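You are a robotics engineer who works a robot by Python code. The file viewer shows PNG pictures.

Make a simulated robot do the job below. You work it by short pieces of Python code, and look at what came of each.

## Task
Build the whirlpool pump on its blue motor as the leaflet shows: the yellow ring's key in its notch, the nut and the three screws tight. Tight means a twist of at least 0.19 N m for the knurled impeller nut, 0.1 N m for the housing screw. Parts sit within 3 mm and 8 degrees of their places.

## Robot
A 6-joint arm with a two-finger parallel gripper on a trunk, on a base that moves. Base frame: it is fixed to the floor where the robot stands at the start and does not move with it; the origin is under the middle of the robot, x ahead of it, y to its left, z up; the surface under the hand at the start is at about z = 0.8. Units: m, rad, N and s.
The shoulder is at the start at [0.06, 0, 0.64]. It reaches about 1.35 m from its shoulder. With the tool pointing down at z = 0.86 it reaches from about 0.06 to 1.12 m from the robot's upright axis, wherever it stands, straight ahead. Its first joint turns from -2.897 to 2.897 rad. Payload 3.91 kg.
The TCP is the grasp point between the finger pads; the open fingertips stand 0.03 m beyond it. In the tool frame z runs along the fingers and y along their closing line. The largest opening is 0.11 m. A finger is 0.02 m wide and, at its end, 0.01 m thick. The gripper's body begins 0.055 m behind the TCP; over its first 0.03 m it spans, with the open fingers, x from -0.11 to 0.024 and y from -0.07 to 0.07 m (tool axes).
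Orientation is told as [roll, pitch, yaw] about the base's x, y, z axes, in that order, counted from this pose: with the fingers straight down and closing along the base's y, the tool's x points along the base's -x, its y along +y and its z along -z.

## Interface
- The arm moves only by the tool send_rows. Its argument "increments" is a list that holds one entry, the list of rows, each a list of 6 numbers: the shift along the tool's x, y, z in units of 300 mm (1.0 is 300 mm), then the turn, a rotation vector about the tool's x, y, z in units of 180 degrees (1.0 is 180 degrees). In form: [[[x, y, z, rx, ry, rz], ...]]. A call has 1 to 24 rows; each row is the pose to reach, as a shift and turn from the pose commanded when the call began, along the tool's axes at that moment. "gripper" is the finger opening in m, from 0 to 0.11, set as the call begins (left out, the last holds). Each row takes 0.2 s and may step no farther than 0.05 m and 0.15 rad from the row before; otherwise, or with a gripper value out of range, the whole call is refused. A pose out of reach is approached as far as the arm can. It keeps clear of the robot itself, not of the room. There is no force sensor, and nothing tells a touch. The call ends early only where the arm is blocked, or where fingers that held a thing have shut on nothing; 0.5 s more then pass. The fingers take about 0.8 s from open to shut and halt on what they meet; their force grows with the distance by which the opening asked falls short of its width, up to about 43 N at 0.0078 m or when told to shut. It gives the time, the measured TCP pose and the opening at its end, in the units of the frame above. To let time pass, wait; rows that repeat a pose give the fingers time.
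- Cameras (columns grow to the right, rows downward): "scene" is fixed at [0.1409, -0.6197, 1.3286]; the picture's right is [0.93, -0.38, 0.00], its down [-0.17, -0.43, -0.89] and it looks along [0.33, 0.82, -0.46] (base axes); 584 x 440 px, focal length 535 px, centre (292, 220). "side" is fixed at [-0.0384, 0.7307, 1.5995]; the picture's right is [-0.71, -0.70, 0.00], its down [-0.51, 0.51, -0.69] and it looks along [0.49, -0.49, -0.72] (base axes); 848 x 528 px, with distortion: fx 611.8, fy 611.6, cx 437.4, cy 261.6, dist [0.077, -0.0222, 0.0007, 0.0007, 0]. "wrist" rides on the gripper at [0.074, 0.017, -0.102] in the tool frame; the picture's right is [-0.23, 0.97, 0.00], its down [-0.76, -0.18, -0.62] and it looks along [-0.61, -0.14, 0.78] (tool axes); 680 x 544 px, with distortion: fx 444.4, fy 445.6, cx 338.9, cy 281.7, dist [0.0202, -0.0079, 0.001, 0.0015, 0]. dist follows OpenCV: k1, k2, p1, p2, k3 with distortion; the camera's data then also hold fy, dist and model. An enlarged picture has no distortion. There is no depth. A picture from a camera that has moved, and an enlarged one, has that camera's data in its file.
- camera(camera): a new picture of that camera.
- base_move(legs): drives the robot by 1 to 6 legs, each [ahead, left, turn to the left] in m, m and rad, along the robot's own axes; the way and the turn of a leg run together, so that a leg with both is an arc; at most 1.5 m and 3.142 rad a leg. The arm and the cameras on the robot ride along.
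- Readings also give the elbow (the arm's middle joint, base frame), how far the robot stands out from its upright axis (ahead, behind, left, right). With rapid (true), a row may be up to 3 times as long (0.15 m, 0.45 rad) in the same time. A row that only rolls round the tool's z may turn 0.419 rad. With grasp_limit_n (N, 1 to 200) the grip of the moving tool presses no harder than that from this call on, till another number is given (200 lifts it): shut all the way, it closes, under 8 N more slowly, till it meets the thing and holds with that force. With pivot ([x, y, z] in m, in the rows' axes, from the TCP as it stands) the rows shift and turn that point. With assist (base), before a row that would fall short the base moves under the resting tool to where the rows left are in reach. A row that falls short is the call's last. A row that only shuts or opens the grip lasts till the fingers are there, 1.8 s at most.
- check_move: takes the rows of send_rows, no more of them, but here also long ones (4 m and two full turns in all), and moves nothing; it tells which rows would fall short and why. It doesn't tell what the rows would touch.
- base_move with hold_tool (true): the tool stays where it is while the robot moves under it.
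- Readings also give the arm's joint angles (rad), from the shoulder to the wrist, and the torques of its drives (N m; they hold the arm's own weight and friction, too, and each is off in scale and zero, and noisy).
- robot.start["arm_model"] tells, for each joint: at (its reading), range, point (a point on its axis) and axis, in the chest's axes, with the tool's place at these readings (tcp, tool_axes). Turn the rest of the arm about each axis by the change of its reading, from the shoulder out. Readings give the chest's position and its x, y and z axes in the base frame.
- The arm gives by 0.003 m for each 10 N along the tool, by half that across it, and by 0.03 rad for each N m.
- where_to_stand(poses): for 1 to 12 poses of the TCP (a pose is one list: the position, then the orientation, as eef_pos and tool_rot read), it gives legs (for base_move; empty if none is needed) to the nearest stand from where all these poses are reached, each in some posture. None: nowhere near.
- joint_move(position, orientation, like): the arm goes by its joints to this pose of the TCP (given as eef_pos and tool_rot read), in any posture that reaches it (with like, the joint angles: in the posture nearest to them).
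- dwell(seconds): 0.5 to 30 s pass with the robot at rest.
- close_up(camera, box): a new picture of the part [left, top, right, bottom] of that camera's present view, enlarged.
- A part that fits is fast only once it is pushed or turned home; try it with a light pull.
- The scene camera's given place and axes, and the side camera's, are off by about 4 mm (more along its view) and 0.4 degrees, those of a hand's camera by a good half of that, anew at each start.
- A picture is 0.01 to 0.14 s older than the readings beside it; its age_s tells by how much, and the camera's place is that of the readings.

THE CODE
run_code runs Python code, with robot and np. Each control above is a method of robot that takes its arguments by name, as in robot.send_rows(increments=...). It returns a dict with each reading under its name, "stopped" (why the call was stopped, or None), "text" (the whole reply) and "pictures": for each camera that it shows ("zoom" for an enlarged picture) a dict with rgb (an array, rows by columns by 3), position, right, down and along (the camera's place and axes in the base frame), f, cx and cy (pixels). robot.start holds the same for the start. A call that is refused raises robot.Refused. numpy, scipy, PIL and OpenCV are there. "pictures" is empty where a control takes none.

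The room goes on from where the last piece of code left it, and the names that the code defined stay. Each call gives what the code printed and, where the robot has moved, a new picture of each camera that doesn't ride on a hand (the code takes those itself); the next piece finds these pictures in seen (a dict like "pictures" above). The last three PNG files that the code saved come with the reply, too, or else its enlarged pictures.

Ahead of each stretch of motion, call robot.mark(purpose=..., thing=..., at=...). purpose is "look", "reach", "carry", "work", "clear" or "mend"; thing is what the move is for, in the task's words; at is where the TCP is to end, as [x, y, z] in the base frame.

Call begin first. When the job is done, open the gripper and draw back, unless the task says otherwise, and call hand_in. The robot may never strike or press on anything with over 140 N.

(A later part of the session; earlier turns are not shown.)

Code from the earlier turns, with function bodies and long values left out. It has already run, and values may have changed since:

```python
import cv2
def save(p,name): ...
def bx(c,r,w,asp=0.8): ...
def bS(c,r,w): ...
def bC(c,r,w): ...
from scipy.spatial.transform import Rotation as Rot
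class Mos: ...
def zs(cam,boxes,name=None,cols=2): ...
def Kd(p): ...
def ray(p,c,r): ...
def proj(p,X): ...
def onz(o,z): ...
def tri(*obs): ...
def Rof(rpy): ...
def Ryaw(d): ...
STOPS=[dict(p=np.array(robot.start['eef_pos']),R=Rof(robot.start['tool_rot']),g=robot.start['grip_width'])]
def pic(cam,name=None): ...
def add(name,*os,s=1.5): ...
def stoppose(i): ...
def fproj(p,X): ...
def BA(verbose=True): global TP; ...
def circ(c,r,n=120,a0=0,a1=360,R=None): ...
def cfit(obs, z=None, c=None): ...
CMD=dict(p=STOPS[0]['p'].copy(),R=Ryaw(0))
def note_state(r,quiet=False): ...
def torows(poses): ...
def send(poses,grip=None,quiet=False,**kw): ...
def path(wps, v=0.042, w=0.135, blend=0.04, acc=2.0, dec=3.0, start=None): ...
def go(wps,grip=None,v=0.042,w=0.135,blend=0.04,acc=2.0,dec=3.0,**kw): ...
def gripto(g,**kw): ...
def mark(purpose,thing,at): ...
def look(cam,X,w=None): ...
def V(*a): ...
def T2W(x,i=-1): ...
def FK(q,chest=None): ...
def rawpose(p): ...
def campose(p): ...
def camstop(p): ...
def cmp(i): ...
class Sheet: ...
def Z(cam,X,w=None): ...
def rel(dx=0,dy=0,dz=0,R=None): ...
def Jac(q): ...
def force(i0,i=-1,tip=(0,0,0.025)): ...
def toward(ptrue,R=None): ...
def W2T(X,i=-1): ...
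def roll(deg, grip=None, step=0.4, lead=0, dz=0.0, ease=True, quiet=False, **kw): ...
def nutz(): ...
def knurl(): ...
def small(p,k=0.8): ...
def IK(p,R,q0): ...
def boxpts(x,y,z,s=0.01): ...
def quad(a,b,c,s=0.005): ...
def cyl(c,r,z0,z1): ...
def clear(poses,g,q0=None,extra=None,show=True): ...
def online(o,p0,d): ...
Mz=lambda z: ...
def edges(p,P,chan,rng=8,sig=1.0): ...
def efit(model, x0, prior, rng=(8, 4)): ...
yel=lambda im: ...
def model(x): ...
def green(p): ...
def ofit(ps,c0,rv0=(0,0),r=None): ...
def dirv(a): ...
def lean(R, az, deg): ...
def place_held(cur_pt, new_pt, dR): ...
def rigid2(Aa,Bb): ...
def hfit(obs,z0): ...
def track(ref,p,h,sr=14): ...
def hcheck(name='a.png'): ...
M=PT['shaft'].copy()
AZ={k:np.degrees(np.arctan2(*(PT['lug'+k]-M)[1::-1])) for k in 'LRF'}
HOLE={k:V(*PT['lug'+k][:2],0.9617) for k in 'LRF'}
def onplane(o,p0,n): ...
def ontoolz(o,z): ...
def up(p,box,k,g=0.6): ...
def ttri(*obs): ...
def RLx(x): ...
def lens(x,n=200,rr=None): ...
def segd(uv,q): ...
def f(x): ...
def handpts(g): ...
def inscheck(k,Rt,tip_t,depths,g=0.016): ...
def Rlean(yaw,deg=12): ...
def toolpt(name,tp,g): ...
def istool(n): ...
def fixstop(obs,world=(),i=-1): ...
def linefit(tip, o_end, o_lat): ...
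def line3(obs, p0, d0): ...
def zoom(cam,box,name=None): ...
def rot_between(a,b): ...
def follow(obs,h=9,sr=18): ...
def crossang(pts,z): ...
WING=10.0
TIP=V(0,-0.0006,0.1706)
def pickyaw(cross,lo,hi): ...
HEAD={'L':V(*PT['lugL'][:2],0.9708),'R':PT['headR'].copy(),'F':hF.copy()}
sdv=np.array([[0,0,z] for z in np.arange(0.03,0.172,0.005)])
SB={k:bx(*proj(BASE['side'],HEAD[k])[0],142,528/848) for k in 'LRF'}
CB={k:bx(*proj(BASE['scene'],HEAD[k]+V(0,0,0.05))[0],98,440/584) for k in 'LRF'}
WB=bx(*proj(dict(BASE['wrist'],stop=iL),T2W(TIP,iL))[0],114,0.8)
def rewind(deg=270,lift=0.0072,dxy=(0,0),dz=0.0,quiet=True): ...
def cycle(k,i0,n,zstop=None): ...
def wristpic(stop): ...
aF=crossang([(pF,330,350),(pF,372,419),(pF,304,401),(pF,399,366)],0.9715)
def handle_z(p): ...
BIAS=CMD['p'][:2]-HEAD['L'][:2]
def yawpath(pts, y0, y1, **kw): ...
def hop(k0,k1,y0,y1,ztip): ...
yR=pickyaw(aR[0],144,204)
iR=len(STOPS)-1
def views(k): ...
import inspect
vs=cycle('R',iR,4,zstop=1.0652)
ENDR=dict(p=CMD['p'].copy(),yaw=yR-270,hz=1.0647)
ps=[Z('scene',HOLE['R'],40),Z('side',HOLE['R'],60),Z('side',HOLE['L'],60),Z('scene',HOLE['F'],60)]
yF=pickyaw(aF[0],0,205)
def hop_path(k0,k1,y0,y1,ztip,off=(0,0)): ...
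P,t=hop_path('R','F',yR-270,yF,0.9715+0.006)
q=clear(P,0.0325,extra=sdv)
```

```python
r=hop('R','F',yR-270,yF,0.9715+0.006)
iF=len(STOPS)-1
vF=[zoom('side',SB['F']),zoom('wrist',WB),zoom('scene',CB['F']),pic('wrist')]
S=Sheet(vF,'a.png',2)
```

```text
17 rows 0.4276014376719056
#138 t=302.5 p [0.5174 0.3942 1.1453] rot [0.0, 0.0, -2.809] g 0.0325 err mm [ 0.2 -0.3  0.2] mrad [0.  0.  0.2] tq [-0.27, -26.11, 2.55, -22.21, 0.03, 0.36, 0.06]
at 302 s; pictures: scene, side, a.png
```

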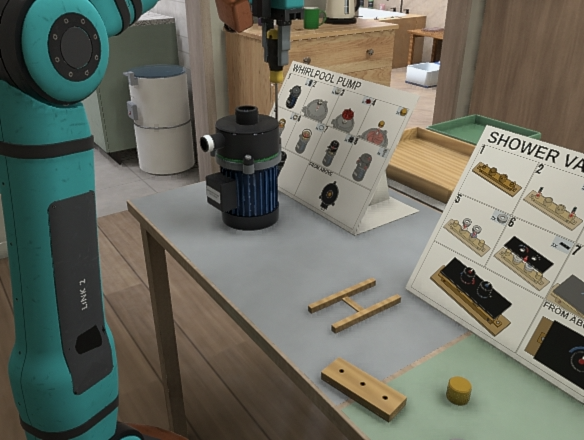

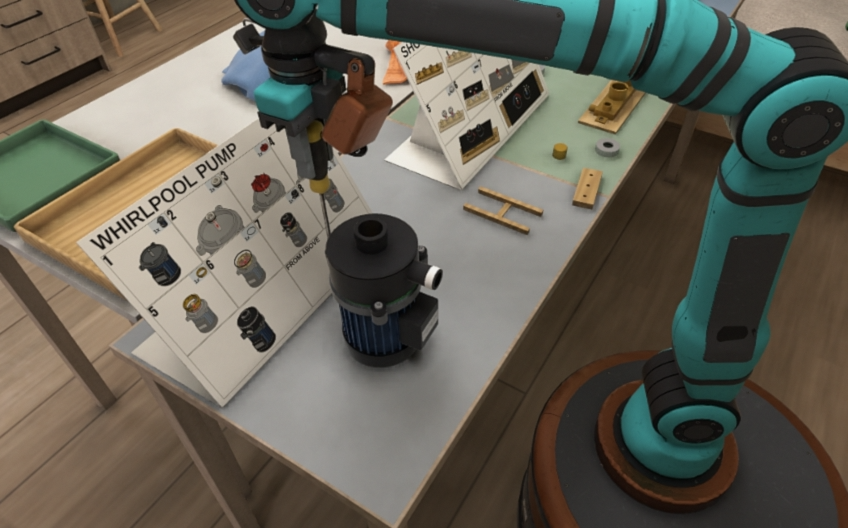

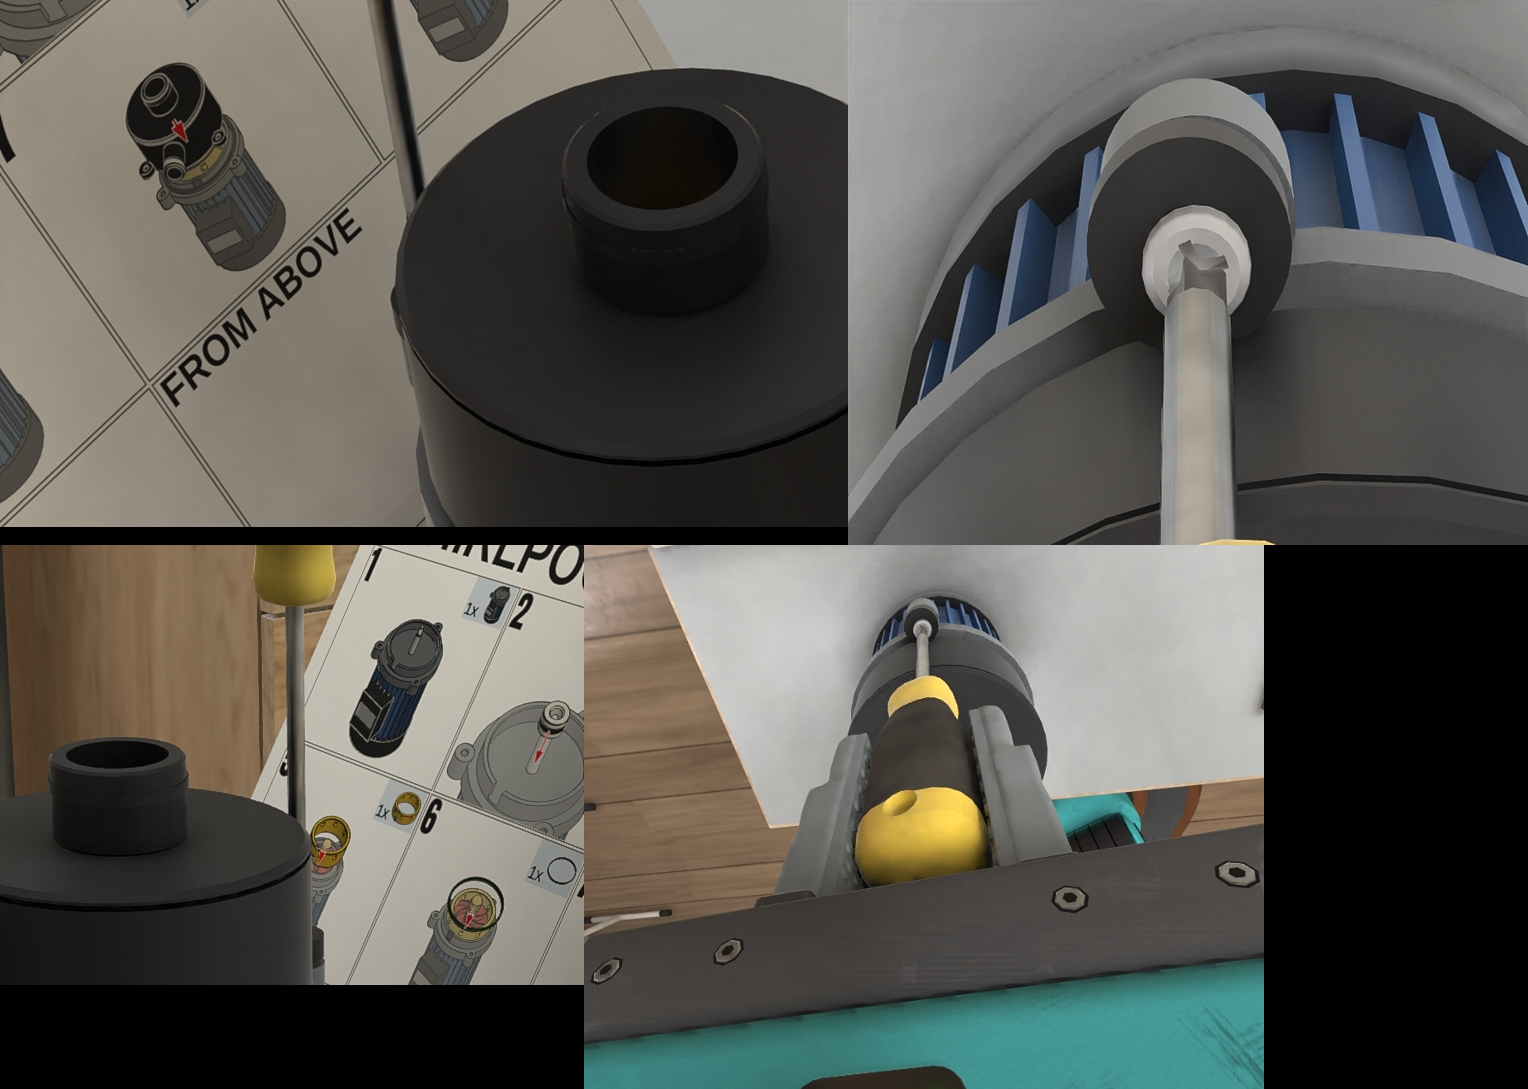

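```python
hz=handle_z(vF[2]); print('handle',hz,'tip z',hz-0.1018)
w=up(vF[1],(270,180,430,340),6,g=1.3)
S=Sheet([w],'a.png',1)
print('tip world',T2W(TIP) if T2W.__code__.co_argcount<3 else None)
```

```text
handle 1.07714 tip z 0.97534
tip world [0.5172 0.3948 0.9747]
at 302 s; pictures: a.png
```

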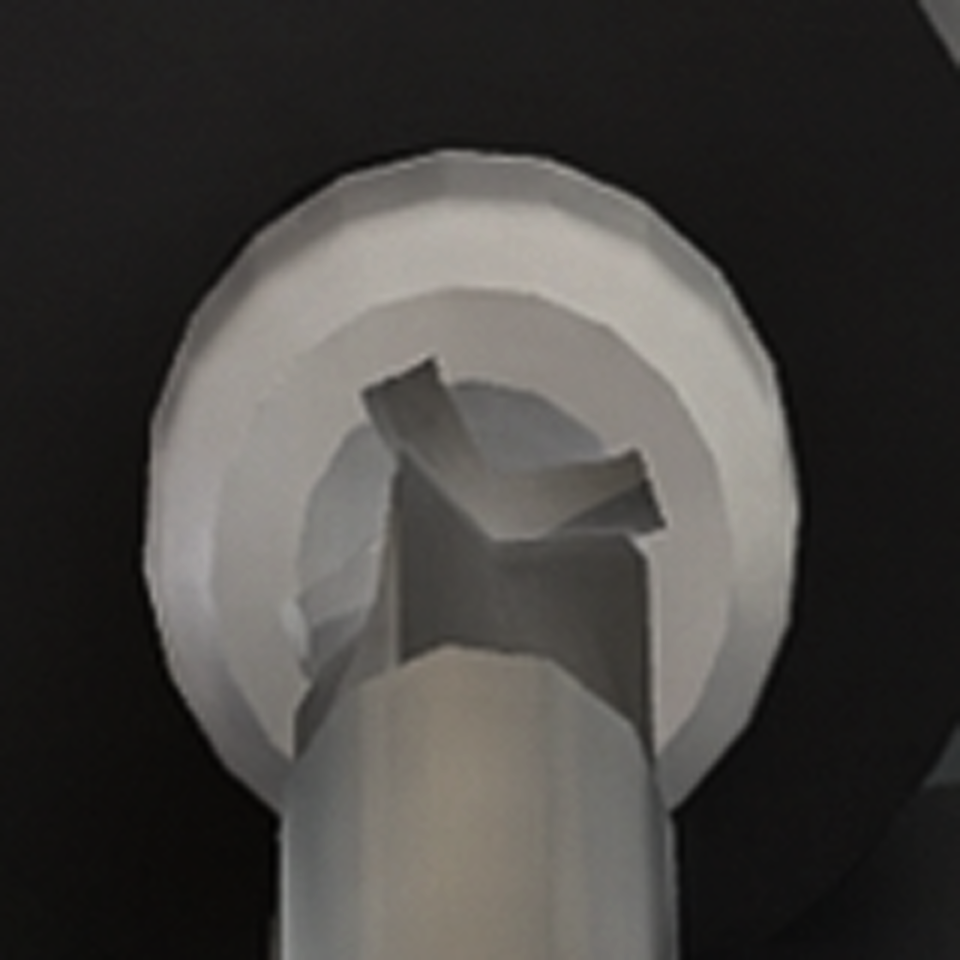

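```python
tipw=T2W(TIP); dzm=tipw[2]-(hz-0.1018)
print(proj(w,tipw))
for zh in (0.9705,0.9715):
    c=onz(S(472,548),zh+dzm); print(zh,np.round(1000*(c-tipw),1))
    a=[onz(S(*u),zh+dzm)-c for u in [(398,376),(652,488),(298,640)]]; print([round(np.degrees(np.arctan2(x[1],x[0]))%90,1) for x in a], (yF+WING)%90)
Sw=Sheet([vF[1]],'b.png',1)
cl=onz(Sw(1190-848,238),0.9617+dzm); print('lug centre',np.round(1000*(cl-tipw),1))
S.draw([np.array([tipw+V(0,0,d) for d in np.arange(-0.006,0.012,0.001)])],'a.png')
```

```text
[[439.6207 575.382 ]]
0.9705 [-0.8 -0.6 -4.8]
[np.float64(30.4), np.float64(23.5), np.float64(32.5)] 29.043208203455976
0.9715 [-0.5 -0.6 -3.8]
[np.float64(30.4), np.float64(23.5), np.float64(32.5)] 29.043208203455976
lug centre [  0.    0.1 -13.6]
at 302 s; pictures: b.png, a.png
```

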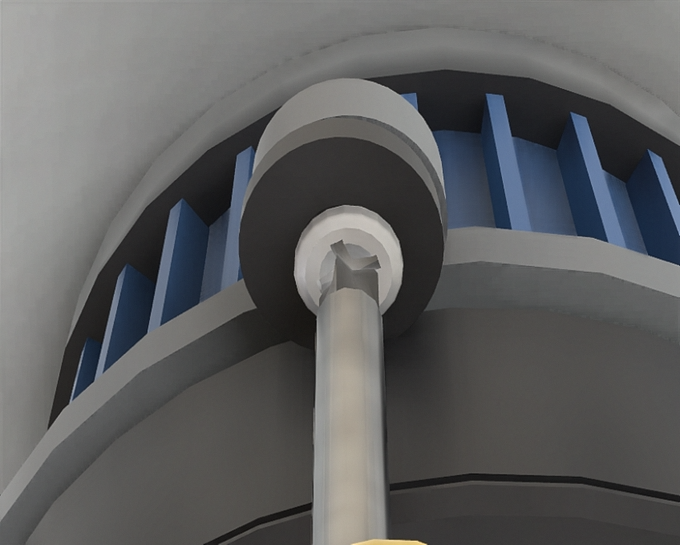

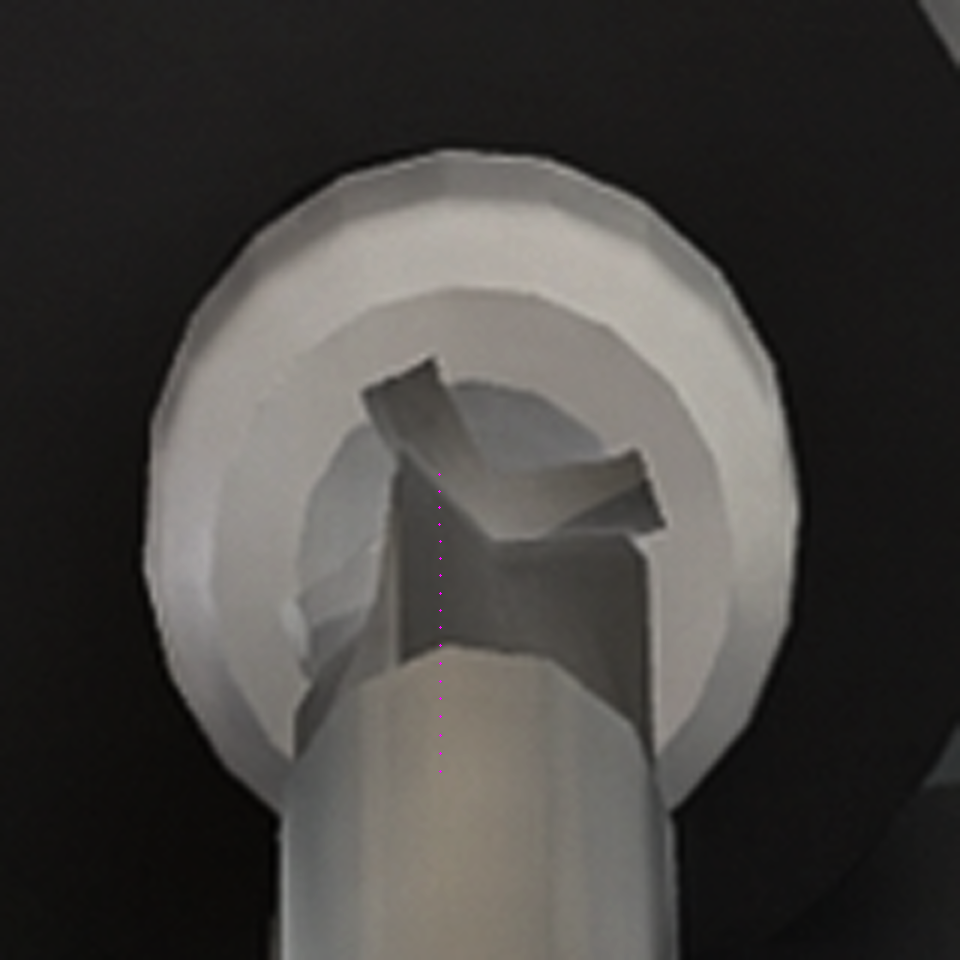

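```python
p0=CMD['p'].copy(); t=p0+V(-0.0006,0,-0.0094)
mark('reach','housing screw',t)
r=send([(p0+V(-0.0006,0,-d),CMD['R']) for d in (0.001,0.003,0.0055,0.008,0.0094)])
v=views('F'); print(handle_z(v[2]),force(iF,tip=TIP))
Sheet(v[1:],'a.png',2)
```

```text
#139 t=303.7 p [0.5167 0.3948 1.1384] rot [-0.002, -0.002, -2.809] g 0.0325 err mm [0.1 0.3 2.7] mrad [1.2 2.5 0.2] tq [-0.17, -23.87, 2.53, -21.22, -0.2, 0.14, 0.19] 
1.06922 [-0.9  0.   2.6]
at 304 s; pictures: scene, side, a.png
```

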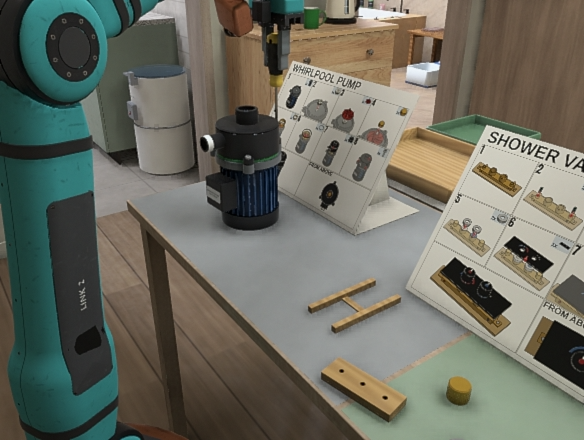

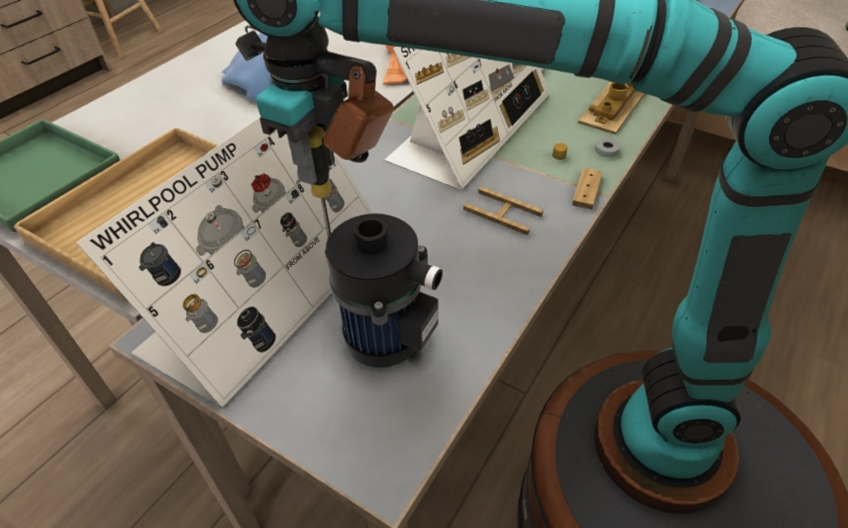

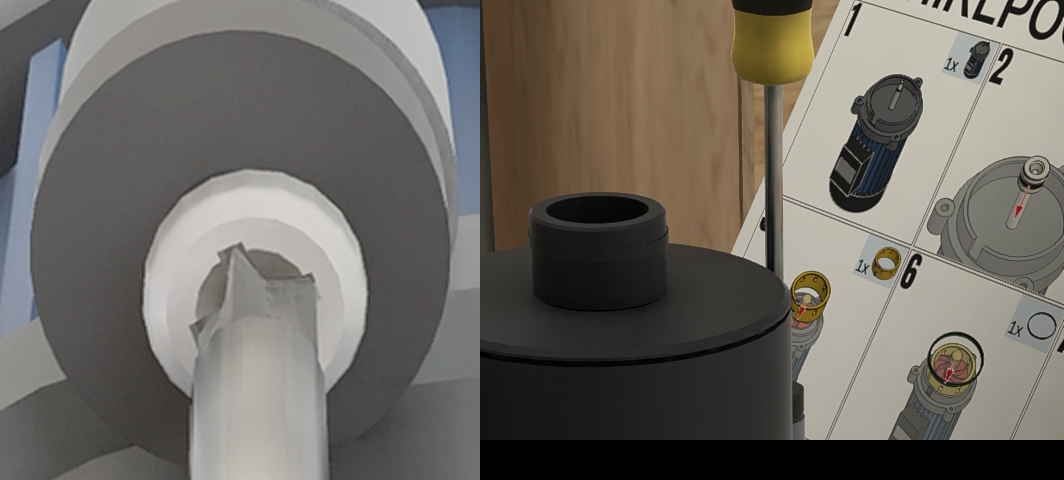

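```python
mark('work','housing screw',CMD['p']-V(0,0,0.0047))
r=roll(270,dz=0.00165); v=views('F'); h=handle_z(v[2]); print(h,force(iF,tip=TIP))
vs=[v]
if h<1.0689 and not r['stopped']: vs+=cycle('F',iF,4,zstop=1.0652)
Sheet([p for v in (vs[0],vs[-1]) for p in v[1:]],'a.png',2)
```

```text
#140 t=306.9 p [0.5166 0.3925 1.1371] rot [-0.002, -0.001, -1.236] g 0.0325 err mm [-0. -2.  3.] mrad [-1.6  1.6  2.4] tq [-0.52, -24.1, 2.43, -19.75, -0.37, 0.29, 0.11] 
1.06856 [-0.7  0.6  4.2]
 reseat 1.06847 [ 0.1 -0.1  2.7]
 stroke 1.06787 [-0.6 -0.   5. ] tq7 0.17 yawerr 3.4 g 0.0325
 reseat 1.06777 [-0.9 -0.2  2.8]
 stroke 1.06713 [-0.9 -0.3  4.6] tq7 0.1 yawerr 0.4 g 0.0325
 reseat 1.06711 [-1.3 -0.   5.2]
 stroke 1.06637 [-1.1  0.2  7. ] tq7 0.19 yawerr 0.4 g 0.0325
 reseat 1.06632 [ 0.  -0.8  5.7]
 stroke 1.06561 [ 0.  -0.3  4.9] tq7 -0.02 yawerr -0.6 g 0.0325
at 335 s; pictures: scene, side, a.png
```

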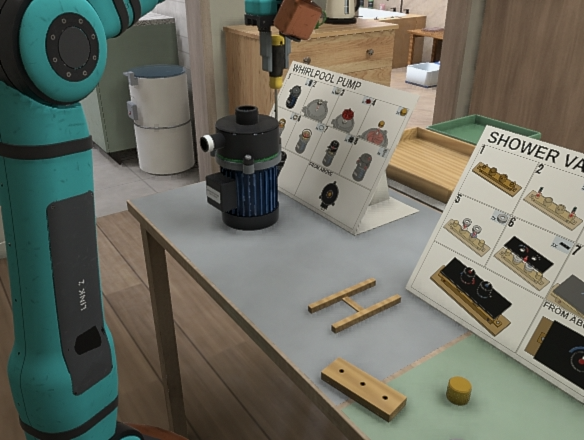

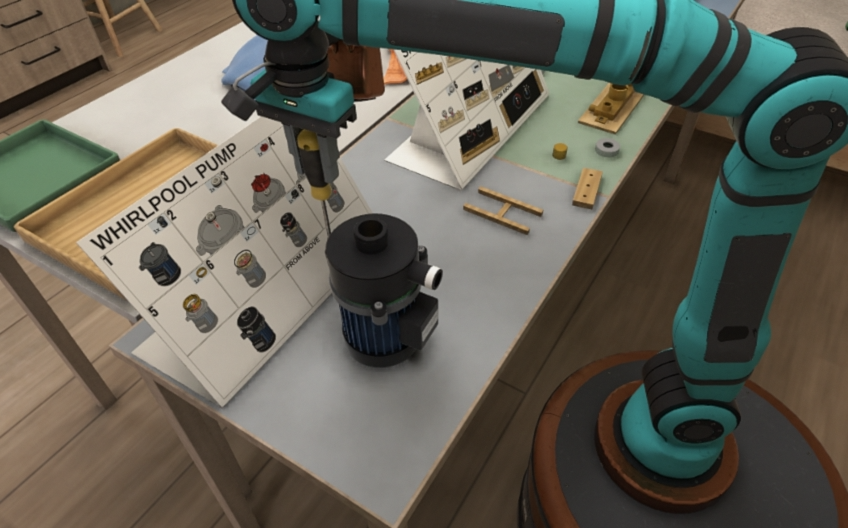

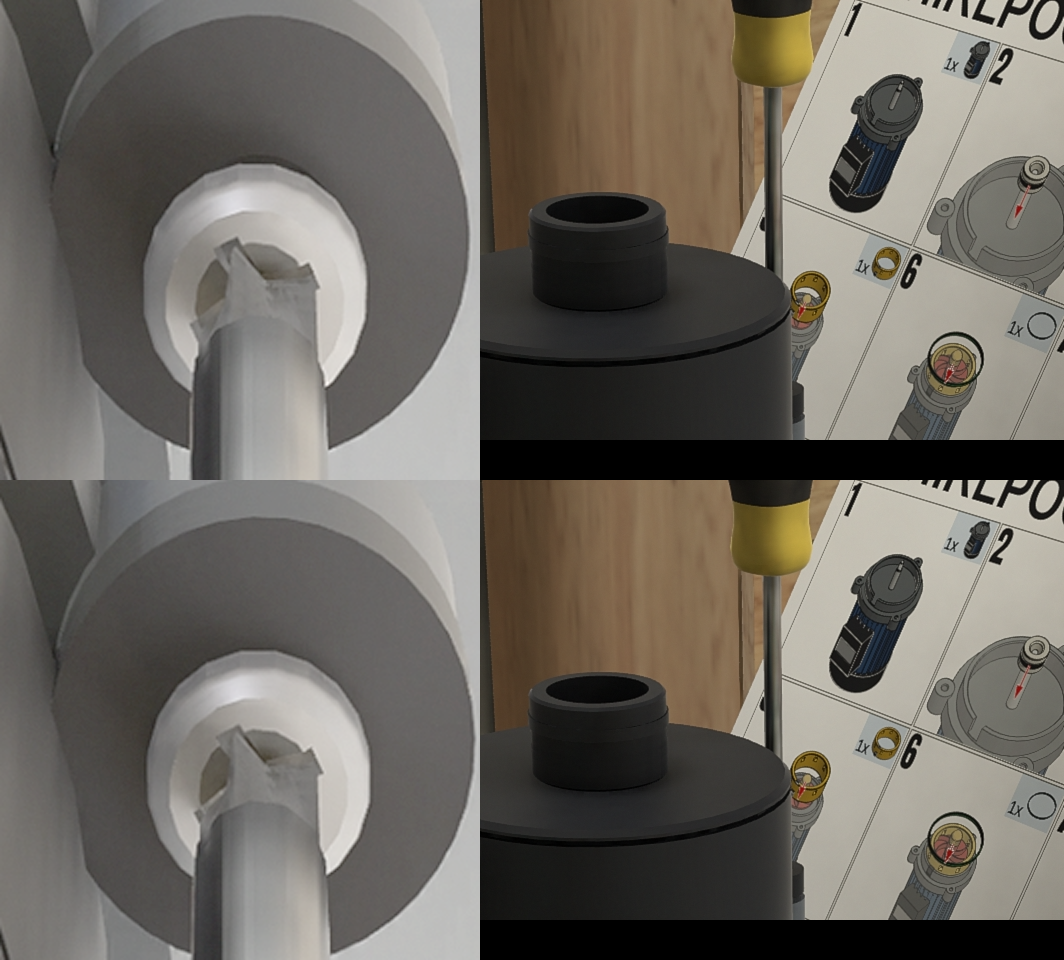

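```python
for i,s in enumerate(STOPS):
    if 14<i<62 or i>112:
        print(i,round(s.get('t',0),1),np.round(s['cp'],4),'q7',round(np.degrees(s['q'][6])),'tq7',s['tq'][6],'g',s['g'],'yerr',round(1000*Rot.from_matrix(s['R']@s['cR'].T).as_rotvec()[2],1) if 'cR' in s else None)
print(STOPS[-1].keys())
```

```text
15 26.5 [0.4456 0.3734 1.004 ] q7 44 tq7 0.05 g 0.0227 yerr 1.0
16 27.2 [0.4456 0.3734 1.004 ] q7 44 tq7 0.05 g 0.042 yerr -1.0
17 30.9 [0.3279 0.543  0.845 ] q7 -26 tq7 0.18 g 0.042 yerr 0.2
18 31.8 [0.3278 0.5428 0.8275] q7 -26 tq7 0.17 g 0.042 yerr 0.2
19 33.1 [0.3278 0.5434 0.8295] q7 -26 tq7 0.14 g 0.0237 yerr 0.2
20 37.5 [0.4469 0.3724 1.035 ] q7 -163 tq7 0.12 g 0.0237 yerr -1.6
21 38.7 [0.446  0.3726 1.0225] q7 -163 tq7 0.18 g 0.0237 yerr -1.6
22 42.5 [0.446  0.3726 1.0225] q7 162 tq7 0.11 g 0.0237 yerr 1.5
23 43.3 [0.4465 0.3729 1.022 ] q7 162 tq7 0.08 g 0.0357 yerr -0.5
24 47.7 [0.4465 0.3729 1.022 ] q7 -163 tq7 0.28 g 0.0357 yerr -0.6
25 49.1 [0.4465 0.3729 1.022 ] q7 -163 tq7 0.23 g 0.0237 yerr 0.3
26 52.8 [0.4465 0.3729 1.0185] q7 162 tq7 0.22 g 0.0235 yerr -4.5
27 53.9 [0.447  0.3726 1.0185] q7 162 tq7 0.13 g 0.0359 yerr 3.5
28 57.7 [0.447  0.3726 1.0185] q7 -163 tq7 0.12 g 0.0359 yerr 1.4
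29 58.9 [0.447  0.3726 1.0185] q7 -163 tq7 0.04 g 0.0243 yerr 1.4
30 62.7 [0.447  0.3726 1.0171] q7 162 tq7 0.17 g 0.0242 yerr -4.5
31 63.3 [0.447  0.3726 1.0171] q7 162 tq7 0.2 g 0.0361 yerr -6.5
32 67.1 [0.447  0.3726 1.0171] q7 -163 tq7 0.11 g 0.0361 yerr 2.4
33 68.3 [0.447  0.3726 1.0171] q7 -163 tq7 0.16 g 0.0246 yerr 0.3
34 72.1 [0.447  0.3726 1.0157] q7 162 tq7 0.19 g 0.0245 yerr -3.5
35 72.7 [0.447  0.3729 1.0157] q7 162 tq7 0.08 g 0.0366 yerr 0.5
36 76.7 [0.447  0.3729 1.0157] q7 -163 tq7 0.23 g 0.0366 yerr 3.4
37 77.8 [0.447  0.3729 1.0157] q7 -163 tq7 0.12 g 0.0246 yerr 3.4
38 81.6 [0.447  0.3729 1.0146] q7 162 tq7 0.18 g 0.024 yerr -0.5
39 82.2 [0.447  0.3729 1.0146] q7 162 tq7 0.22 g 0.0357 yerr -1.5
40 86.0 [0.447  0.3729 1.0146] q7 -163 tq7 0.04 g 0.0357 yerr 1.3
41 87.0 [0.447  0.3729 1.0146] q7 -163 tq7 0.1 g 0.024 yerr 3.3
42 88.4 [0.447  0.3729 1.0145] q7 -98 tq7 0.14 g 0.024 yerr 0.6
43 90.1 [0.447  0.3729 1.0144] q7 -33 tq7 0.08 g 0.0237 yerr -2.9
44 91.7 [0.447  0.3729 1.0143] q7 32 tq7 0.21 g 0.0244 yerr 2.6
45 93.2 [0.447  0.3729 1.0142] q7 97 tq7 0.19 g 0.0244 yerr 2.0
46 94.6 [0.447  0.3729 1.0141] q7 162 tq7 0.09 g 0.0239 yerr -1.5
47 95.1 [0.447  0.3729 1.0141] q7 162 tq7 0.21 g 0.0237 yerr -5.5
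48 95.7 [0.447  0.3729 1.0141] q7 164 tq7 0.15 g 0.0236 yerr -3.3
49 96.5 [0.447  0.3729 1.0141] q7 166 tq7 0.12 g 0.0234 yerr -1.7
50 97.1 [0.447  0.3729 1.0141] q7 166 tq7 0.11 g 0.0364 yerr -4.7
51 99.7 [0.447  0.3729 1.0141] q7 -34 tq7 0.13 g 0.0364 yerr 1.6
52 100.7 [0.447  0.3729 1.0141] q7 -34 tq7 0.11 g 0.0237 yerr 4.6
53 101.5 [0.447  0.3729 1.0141] q7 -12 tq7 0.12 g 0.0237 yerr 6.6
54 102.3 [0.447  0.3729 1.0141] q7 10 tq7 0.38 g 0.0238 yerr 9.6
55 103.1 [0.447  0.3729 1.0141] q7 29 tq7 0.49 g 0.0235 yerr 9.7
56 103.7 [0.447  0.3729 1.0141] q7 30 tq7 0.1 g 0.0403 yerr 1.6
57 107.2 [0.6936 0.1107 0.868 ] q7 -18 tq7 0.12 g 0.11 yerr 2.3
58 108.4 [0.6939 0.1113 0.843 ] q7 -18 tq7 0.1 g 0.11 yerr 2.3
59 110.2 [0.6939 0.1113 0.843 ] q7 -18 tq7 0.22 g 0.1012 yerr 2.3
60 115.0 [0.4463 0.3727 1.024 ] q7 101 tq7 0.16 g 0.1012 yerr -3.3
61 117.1 [0.4456 0.3742 0.988 ] q7 100 tq7 0.24 g 0.1012 yerr -2.7
113 217.5 [0.2337 0.5013 0.8127] q7 -39 tq7 0.13 g 0.0326 yerr 2.2
114 221.7 [0.3876 0.4174 1.1474] q7 -128 tq7 0.06 g 0.0326 yerr -0.6
115 223.2 [0.3887 0.416  1.1329] q7 -130 tq7 0.22 g 0.0326 yerr -2.3
116 226.3 [0.3887 0.416  1.1322] q7 140 tq7 0.17 g 0.0326 yerr -0.1
117 230.4 [0.3887 0.416  1.1322] q7 -130 tq7 0.16 g 0.0326 yerr -0.3
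118 233.6 [0.3887 0.416  1.1314] q7 140 tq7 0.1 g 0.0326 yerr -0.1
119 237.5 [0.3887 0.416  1.1314] q7 -130 tq7 0.14 g 0.0326 yerr -5.3
120 240.6 [0.3887 0.416  1.1307] q7 140 tq7 0.15 g 0.0326 yerr 1.9
121 244.5 [0.3888 0.4164 1.1307] q7 -130 tq7 0.05 g 0.0325 yerr -6.3
122 247.6 [0.3888 0.4164 1.13  ] q7 140 tq7 0.13 g 0.0325 yerr 2.9
123 251.5 [0.3888 0.4164 1.13  ] q7 -130 tq7 0.23 g 0.0325 yerr -1.3
124 254.6 [0.3888 0.4164 1.1292] q7 140 tq7 0.22 g 0.0325 yerr 1.9
125 258.5 [0.3888 0.4164 1.1292] q7 -130 tq7 0.17 g 0.0325 yerr 0.7
126 261.6 [0.3888 0.4164 1.1284] q7 140 tq7 0.11 g 0.0325 yerr -0.1
127 265.4 [0.4245 0.3019 1.1438] q7 -111 tq7 0.17 g 0.0325 yerr -4.5
128 266.6 [0.4244 0.3036 1.134 ] q7 -111 tq7 0.08 g 0.0325 yerr 2.5
129 269.9 [0.4244 0.3036 1.1332] q7 159 tq7 0.11 g 0.0325 yerr -1.1
130 273.8 [0.4244 0.3036 1.1332] q7 -110 tq7 0.1 g 0.0325 yerr -3.5
131 277.0 [0.4244 0.3036 1.1325] q7 159 tq7 0.16 g 0.0325 yerr -1.1
132 281.0 [0.4244 0.3036 1.1325] q7 -111 tq7 0.11 g 0.0325 yerr -2.5
133 284.1 [0.4244 0.3036 1.1317] q7 159 tq7 0.17 g 0.0325 yerr 0.9
134 288.1 [0.4244 0.3036 1.1317] q7 -111 tq7 0.16 g 0.0325 yerr -2.5
135 291.2 [0.4244 0.3036 1.131 ] q7 159 tq7 0.14 g 0.0325 yerr 1.9
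136 295.1 [0.4244 0.3036 1.131 ] q7 -110 tq7 0.18 g 0.0325 yerr -3.5
137 298.2 [0.4244 0.3036 1.1302] q7 159 tq7 0.13 g 0.0325 yerr -2.1
138 302.5 [0.5172 0.3945 1.1451] q7 -158 tq7 0.06 g 0.0325 yerr 0.2
139 303.7 [0.5166 0.3945 1.1357] q7 -158 tq7 0.19 g 0.0325 yerr 0.2
140 306.9 [0.5166 0.3945 1.1341] q7 112 tq7 0.11 g 0.0325 yerr 2.4
141 310.8 [0.5166 0.3945 1.1341] q7 -158 tq7 0.15 g 0.0325 yerr -2.8
142 313.9 [0.5166 0.3945 1.1333] q7 112 tq7 0.17 g 0.0325 yerr 3.4
143 317.8 [0.5166 0.3945 1.1333] q7 -158 tq7 0.15 g 0.0325 yerr -4.8
144 321.0 [0.5166 0.3945 1.1326] q7 112 tq7 0.1 g 0.0325 yerr 0.4
145 324.9 [0.5166 0.3945 1.1326] q7 -158 tq7 0.13 g 0.0325 yerr -1.8
146 328.1 [0.5166 0.3945 1.1318] q7 112 tq7 0.19 g 0.0325 yerr 0.4
147 332.0 [0.5166 0.3945 1.1318] q7 -158 tq7 0.04 g 0.0325 yerr -7.8
148 335.1 [0.5166 0.3945 1.1311] q7 112 tq7 -0.02 g 0.0325 yerr -0.6
dict_keys(['p', 'R', 'g', 'q', 'tq', 'cp', 'cR', 't'])
at 335 s; pictures: none, as the robot has not moved
```

```python
def stat(k,i0):
    v=views(k); h=handle_z(v[2]); s=STOPS[-1]
    print(' q7',round(np.degrees(s['q'][6]),1),'hz',h,force(i0,tip=TIP),'tq7',s['tq'][6],'yawerr',round(1000*Rot.from_matrix(s['R']@CMD['R'].T).as_rotvec()[2],1),'g',s['g'])
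    hb=zoom('wrist',[255,200,425,336])
    return v+[hb],h
mark('work','housing screw',CMD['p']-V(0,0,0.002))
r=rewind(); v0,h0=stat('F',iF)
if h0<1.0663:
    r=roll(270,dz=0.0019,quiet=True); v1,h1=stat('F',iF)
    Sheet([v0[1],v0[3],v1[1],v1[3]],'a.png',2)
```

```text
q7 -158.0 hz 1.06569 [-0.2 -1.   4.2] tq7 0.11 yawerr 0.2 g 0.0325
 q7 111.9 hz 1.06484 [-0.4 -0.8  7.3] tq7 0.1 yawerr -0.6 g 0.0325
at 342 s; pictures: scene, side, a.png
```

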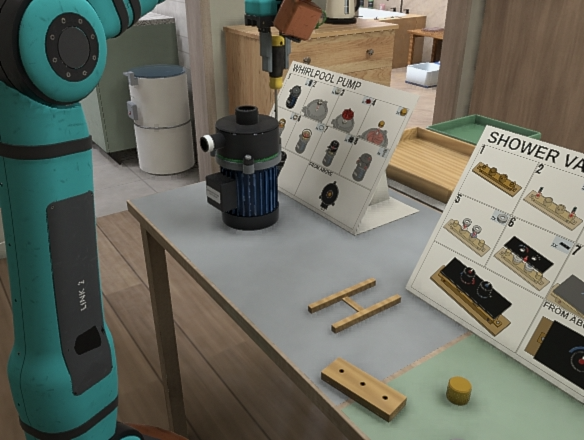

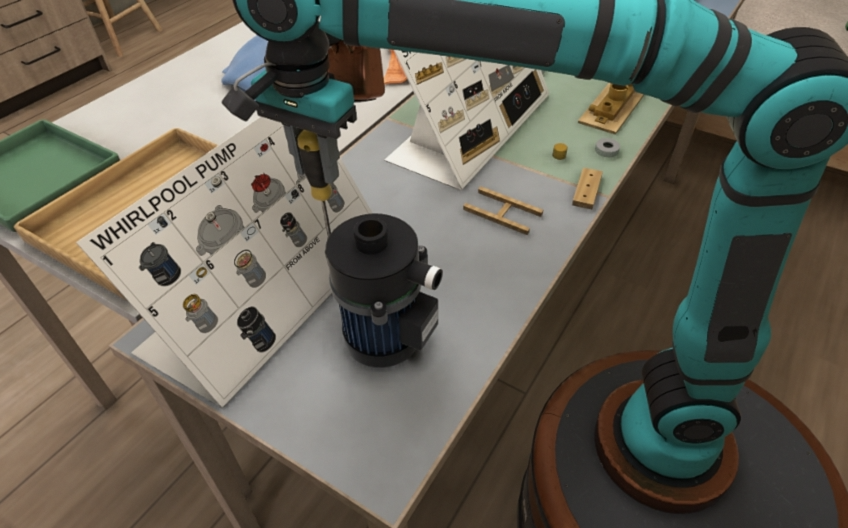

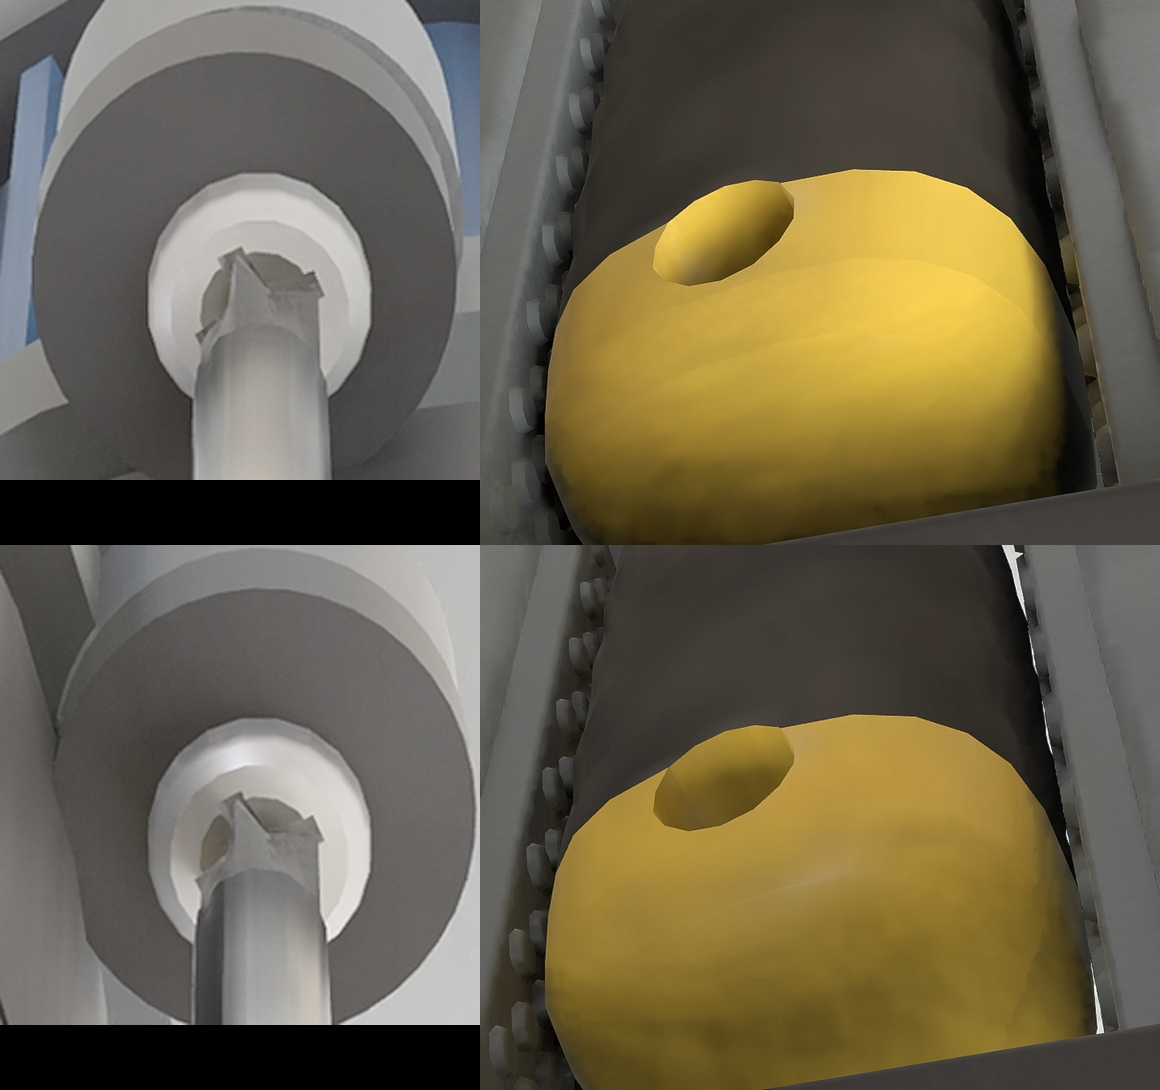

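```python
def yawerr(): return 1000*Rot.from_matrix(STOPS[-1]['R']@CMD['R'].T).as_rotvec()[2]
def holeshift(p,ref):
    def g(q):
        a=np.log(q['rgb'].astype(np.float32).sum(-1)+30); a=cv2.GaussianBlur(a,(0,0),1.2); m=np.hypot(cv2.Sobel(a,cv2.CV_32F,1,0),cv2.Sobel(a,cv2.CV_32F,0,1)); return np.minimum(m,0.12)
    A=g(p)[215:310,90:400]; B=g(ref)[235:292,165:310]; c=cv2.matchTemplate(A,B,cv2.TM_CCOEFF_NORMED); y,x=np.unravel_index(c.argmax(),c.shape); return int(x+90-165),int(y+215-235),round(float(c.max()),2)
HREF=v0[3]; print(holeshift(v1[3],HREF))
def steps(k,i0,h0,n,deg,dz=0.0):
    out=[]
    for j in range(n):
        r=roll(deg,dz=deg/360*0.001+(dz if j==0 else 0),quiet=True,ease=False); v,h=stat(k,i0); out.append(v); hs=holeshift(v[3],HREF); print('   hole',hs)
        if r['stopped'] or STOPS[-1]['tq'][6]>0.26 or yawerr()>6 or h>h0+0.0004 or abs(hs[0])>3: break
        h0=h
    return out
mark('work','housing screw',CMD['p']-V(0,0,0.002))
r=rewind(lift=0.0085); v0,h0=stat('F',iF)
if h0<1.0654:
    o=steps('F',iF,h0,6,45,dz=0.001)
    Sheet([p for v in o[-2:] for p in (v[1],v[3],v[2])],'a.png',3)
```

```text
(0, 0, 0.47)
 q7 -158.0 hz 1.06476 [0.2 0.  5.8] tq7 0.14 yawerr -1.8 g 0.0325
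 q7 -113.2 hz 1.06452 [0.4 0.1 9.9] tq7 -0.02 yawerr 1.4 g 0.0325
   hole (0, 1, 0.55)
 q7 -68.2 hz 1.06458 [-1.1 -0.5  9.6] tq7 0.07 yawerr 2.8 g 0.0325
   hole (-1, 1, 0.79)
 q7 -23.7 hz 1.06435 [-1.4 -0.5  8.9] tq7 0.1 yawerr 8.2 g 0.0325
   hole (-1, 1, 0.64)
at 349 s; pictures: scene, side, a.png
```

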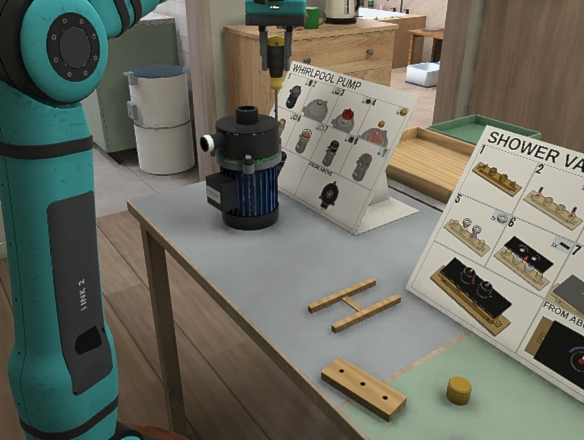

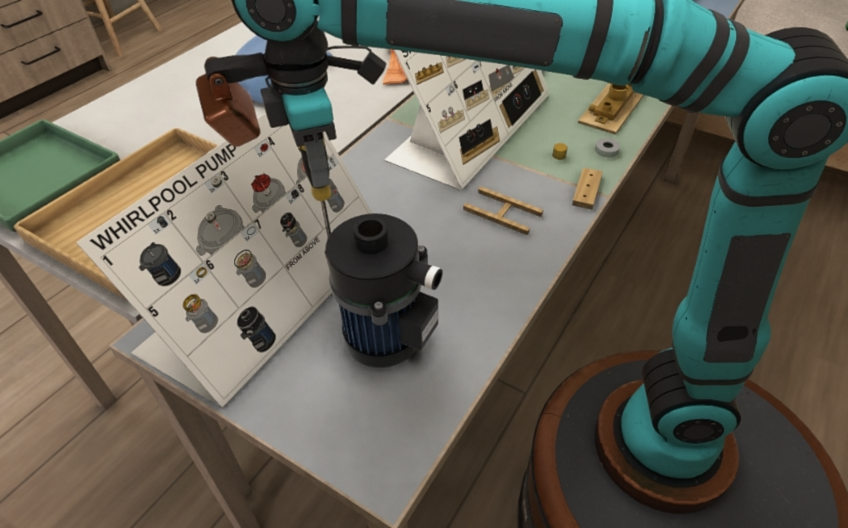

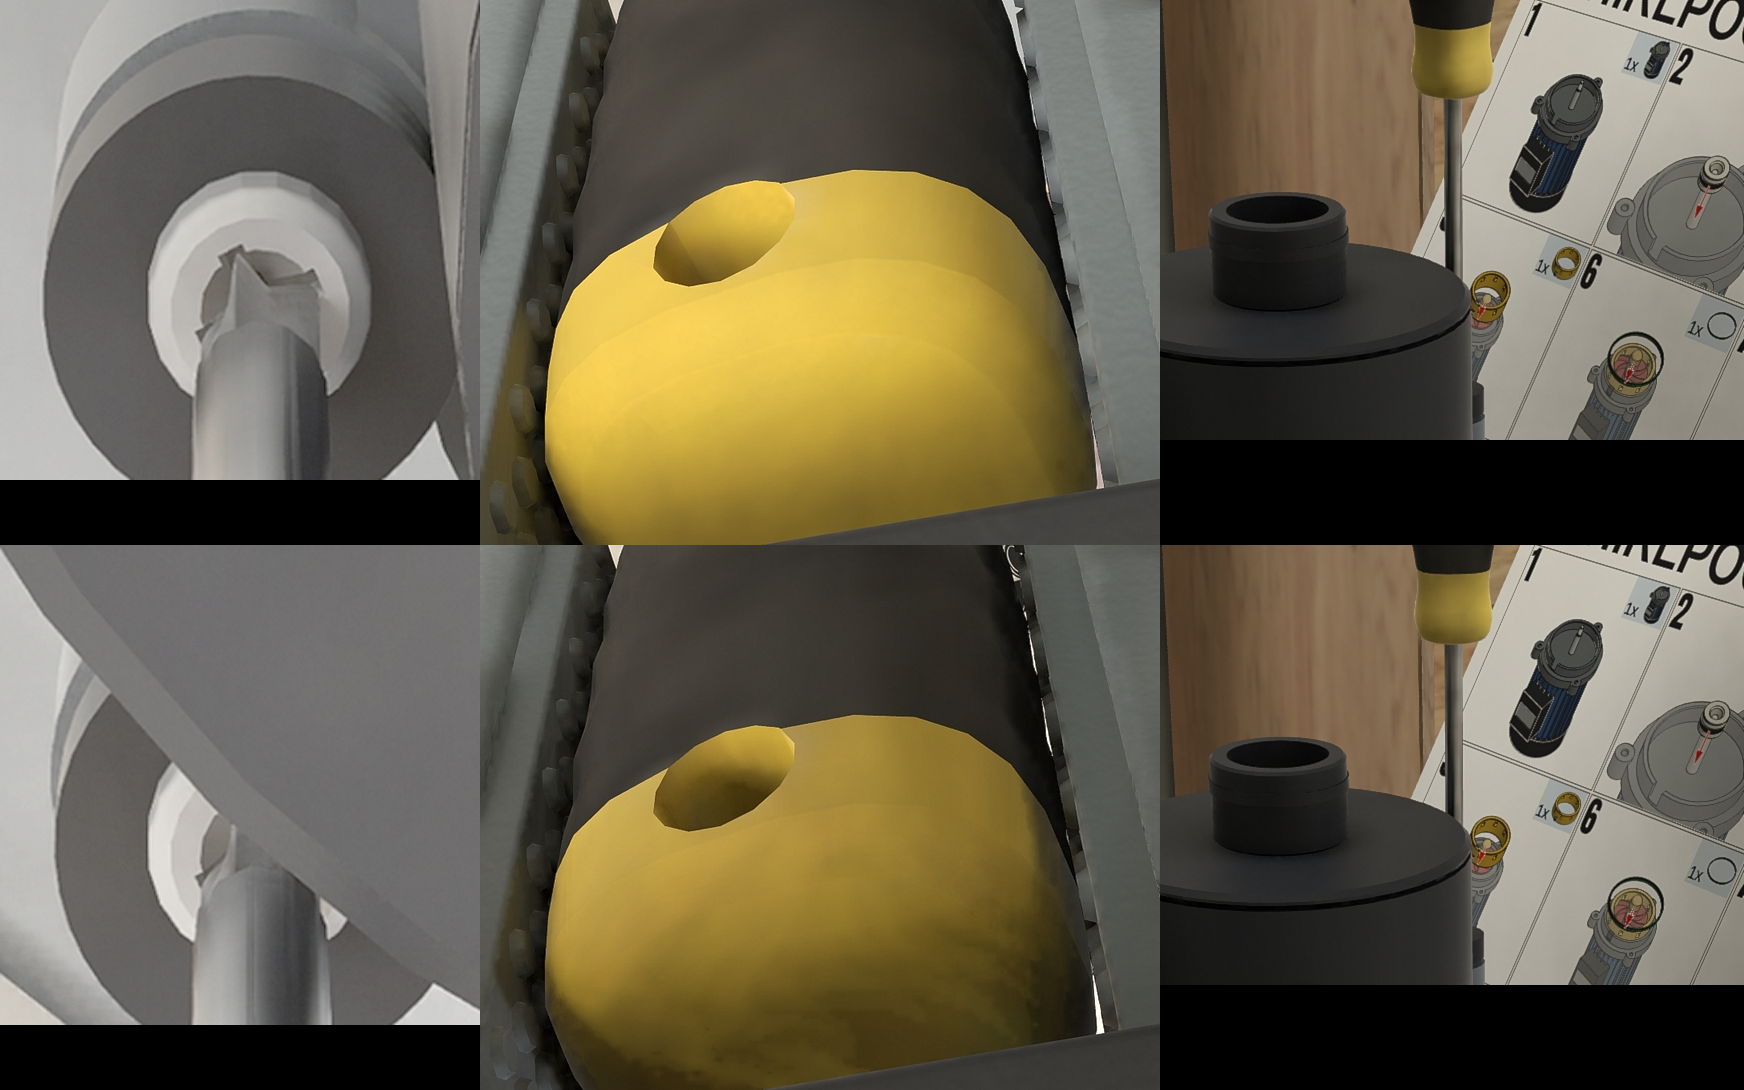

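```python
o=steps('F',iF,1.0644,5,30)
Sheet([p for v in o[-2:] for p in (v[1],v[3],v[2])],'a.png',3)
```

```text
q7 6.5 hz 1.06432 [-2.1 -1.5  8.3] tq7 0.09 yawerr 4.8 g 0.0325
   hole (0, 1, 0.69)
 q7 36.4 hz 1.06428 [-1.4 -0.4  9.2] tq7 0.02 yawerr 5.4 g 0.0325
   hole (0, 1, 0.85)
 q7 66.6 hz 1.06411 [-1.4  0.2  8.8] tq7 0.15 yawerr 4.0 g 0.0325
   hole (0, 1, 0.84)
 q7 96.5 hz 1.06408 [-0.2  0.2  8.7] tq7 0.23 yawerr 6.6 g 0.0325
   hole (0, 1, 0.58)
at 353 s; pictures: scene, side, a.png
```

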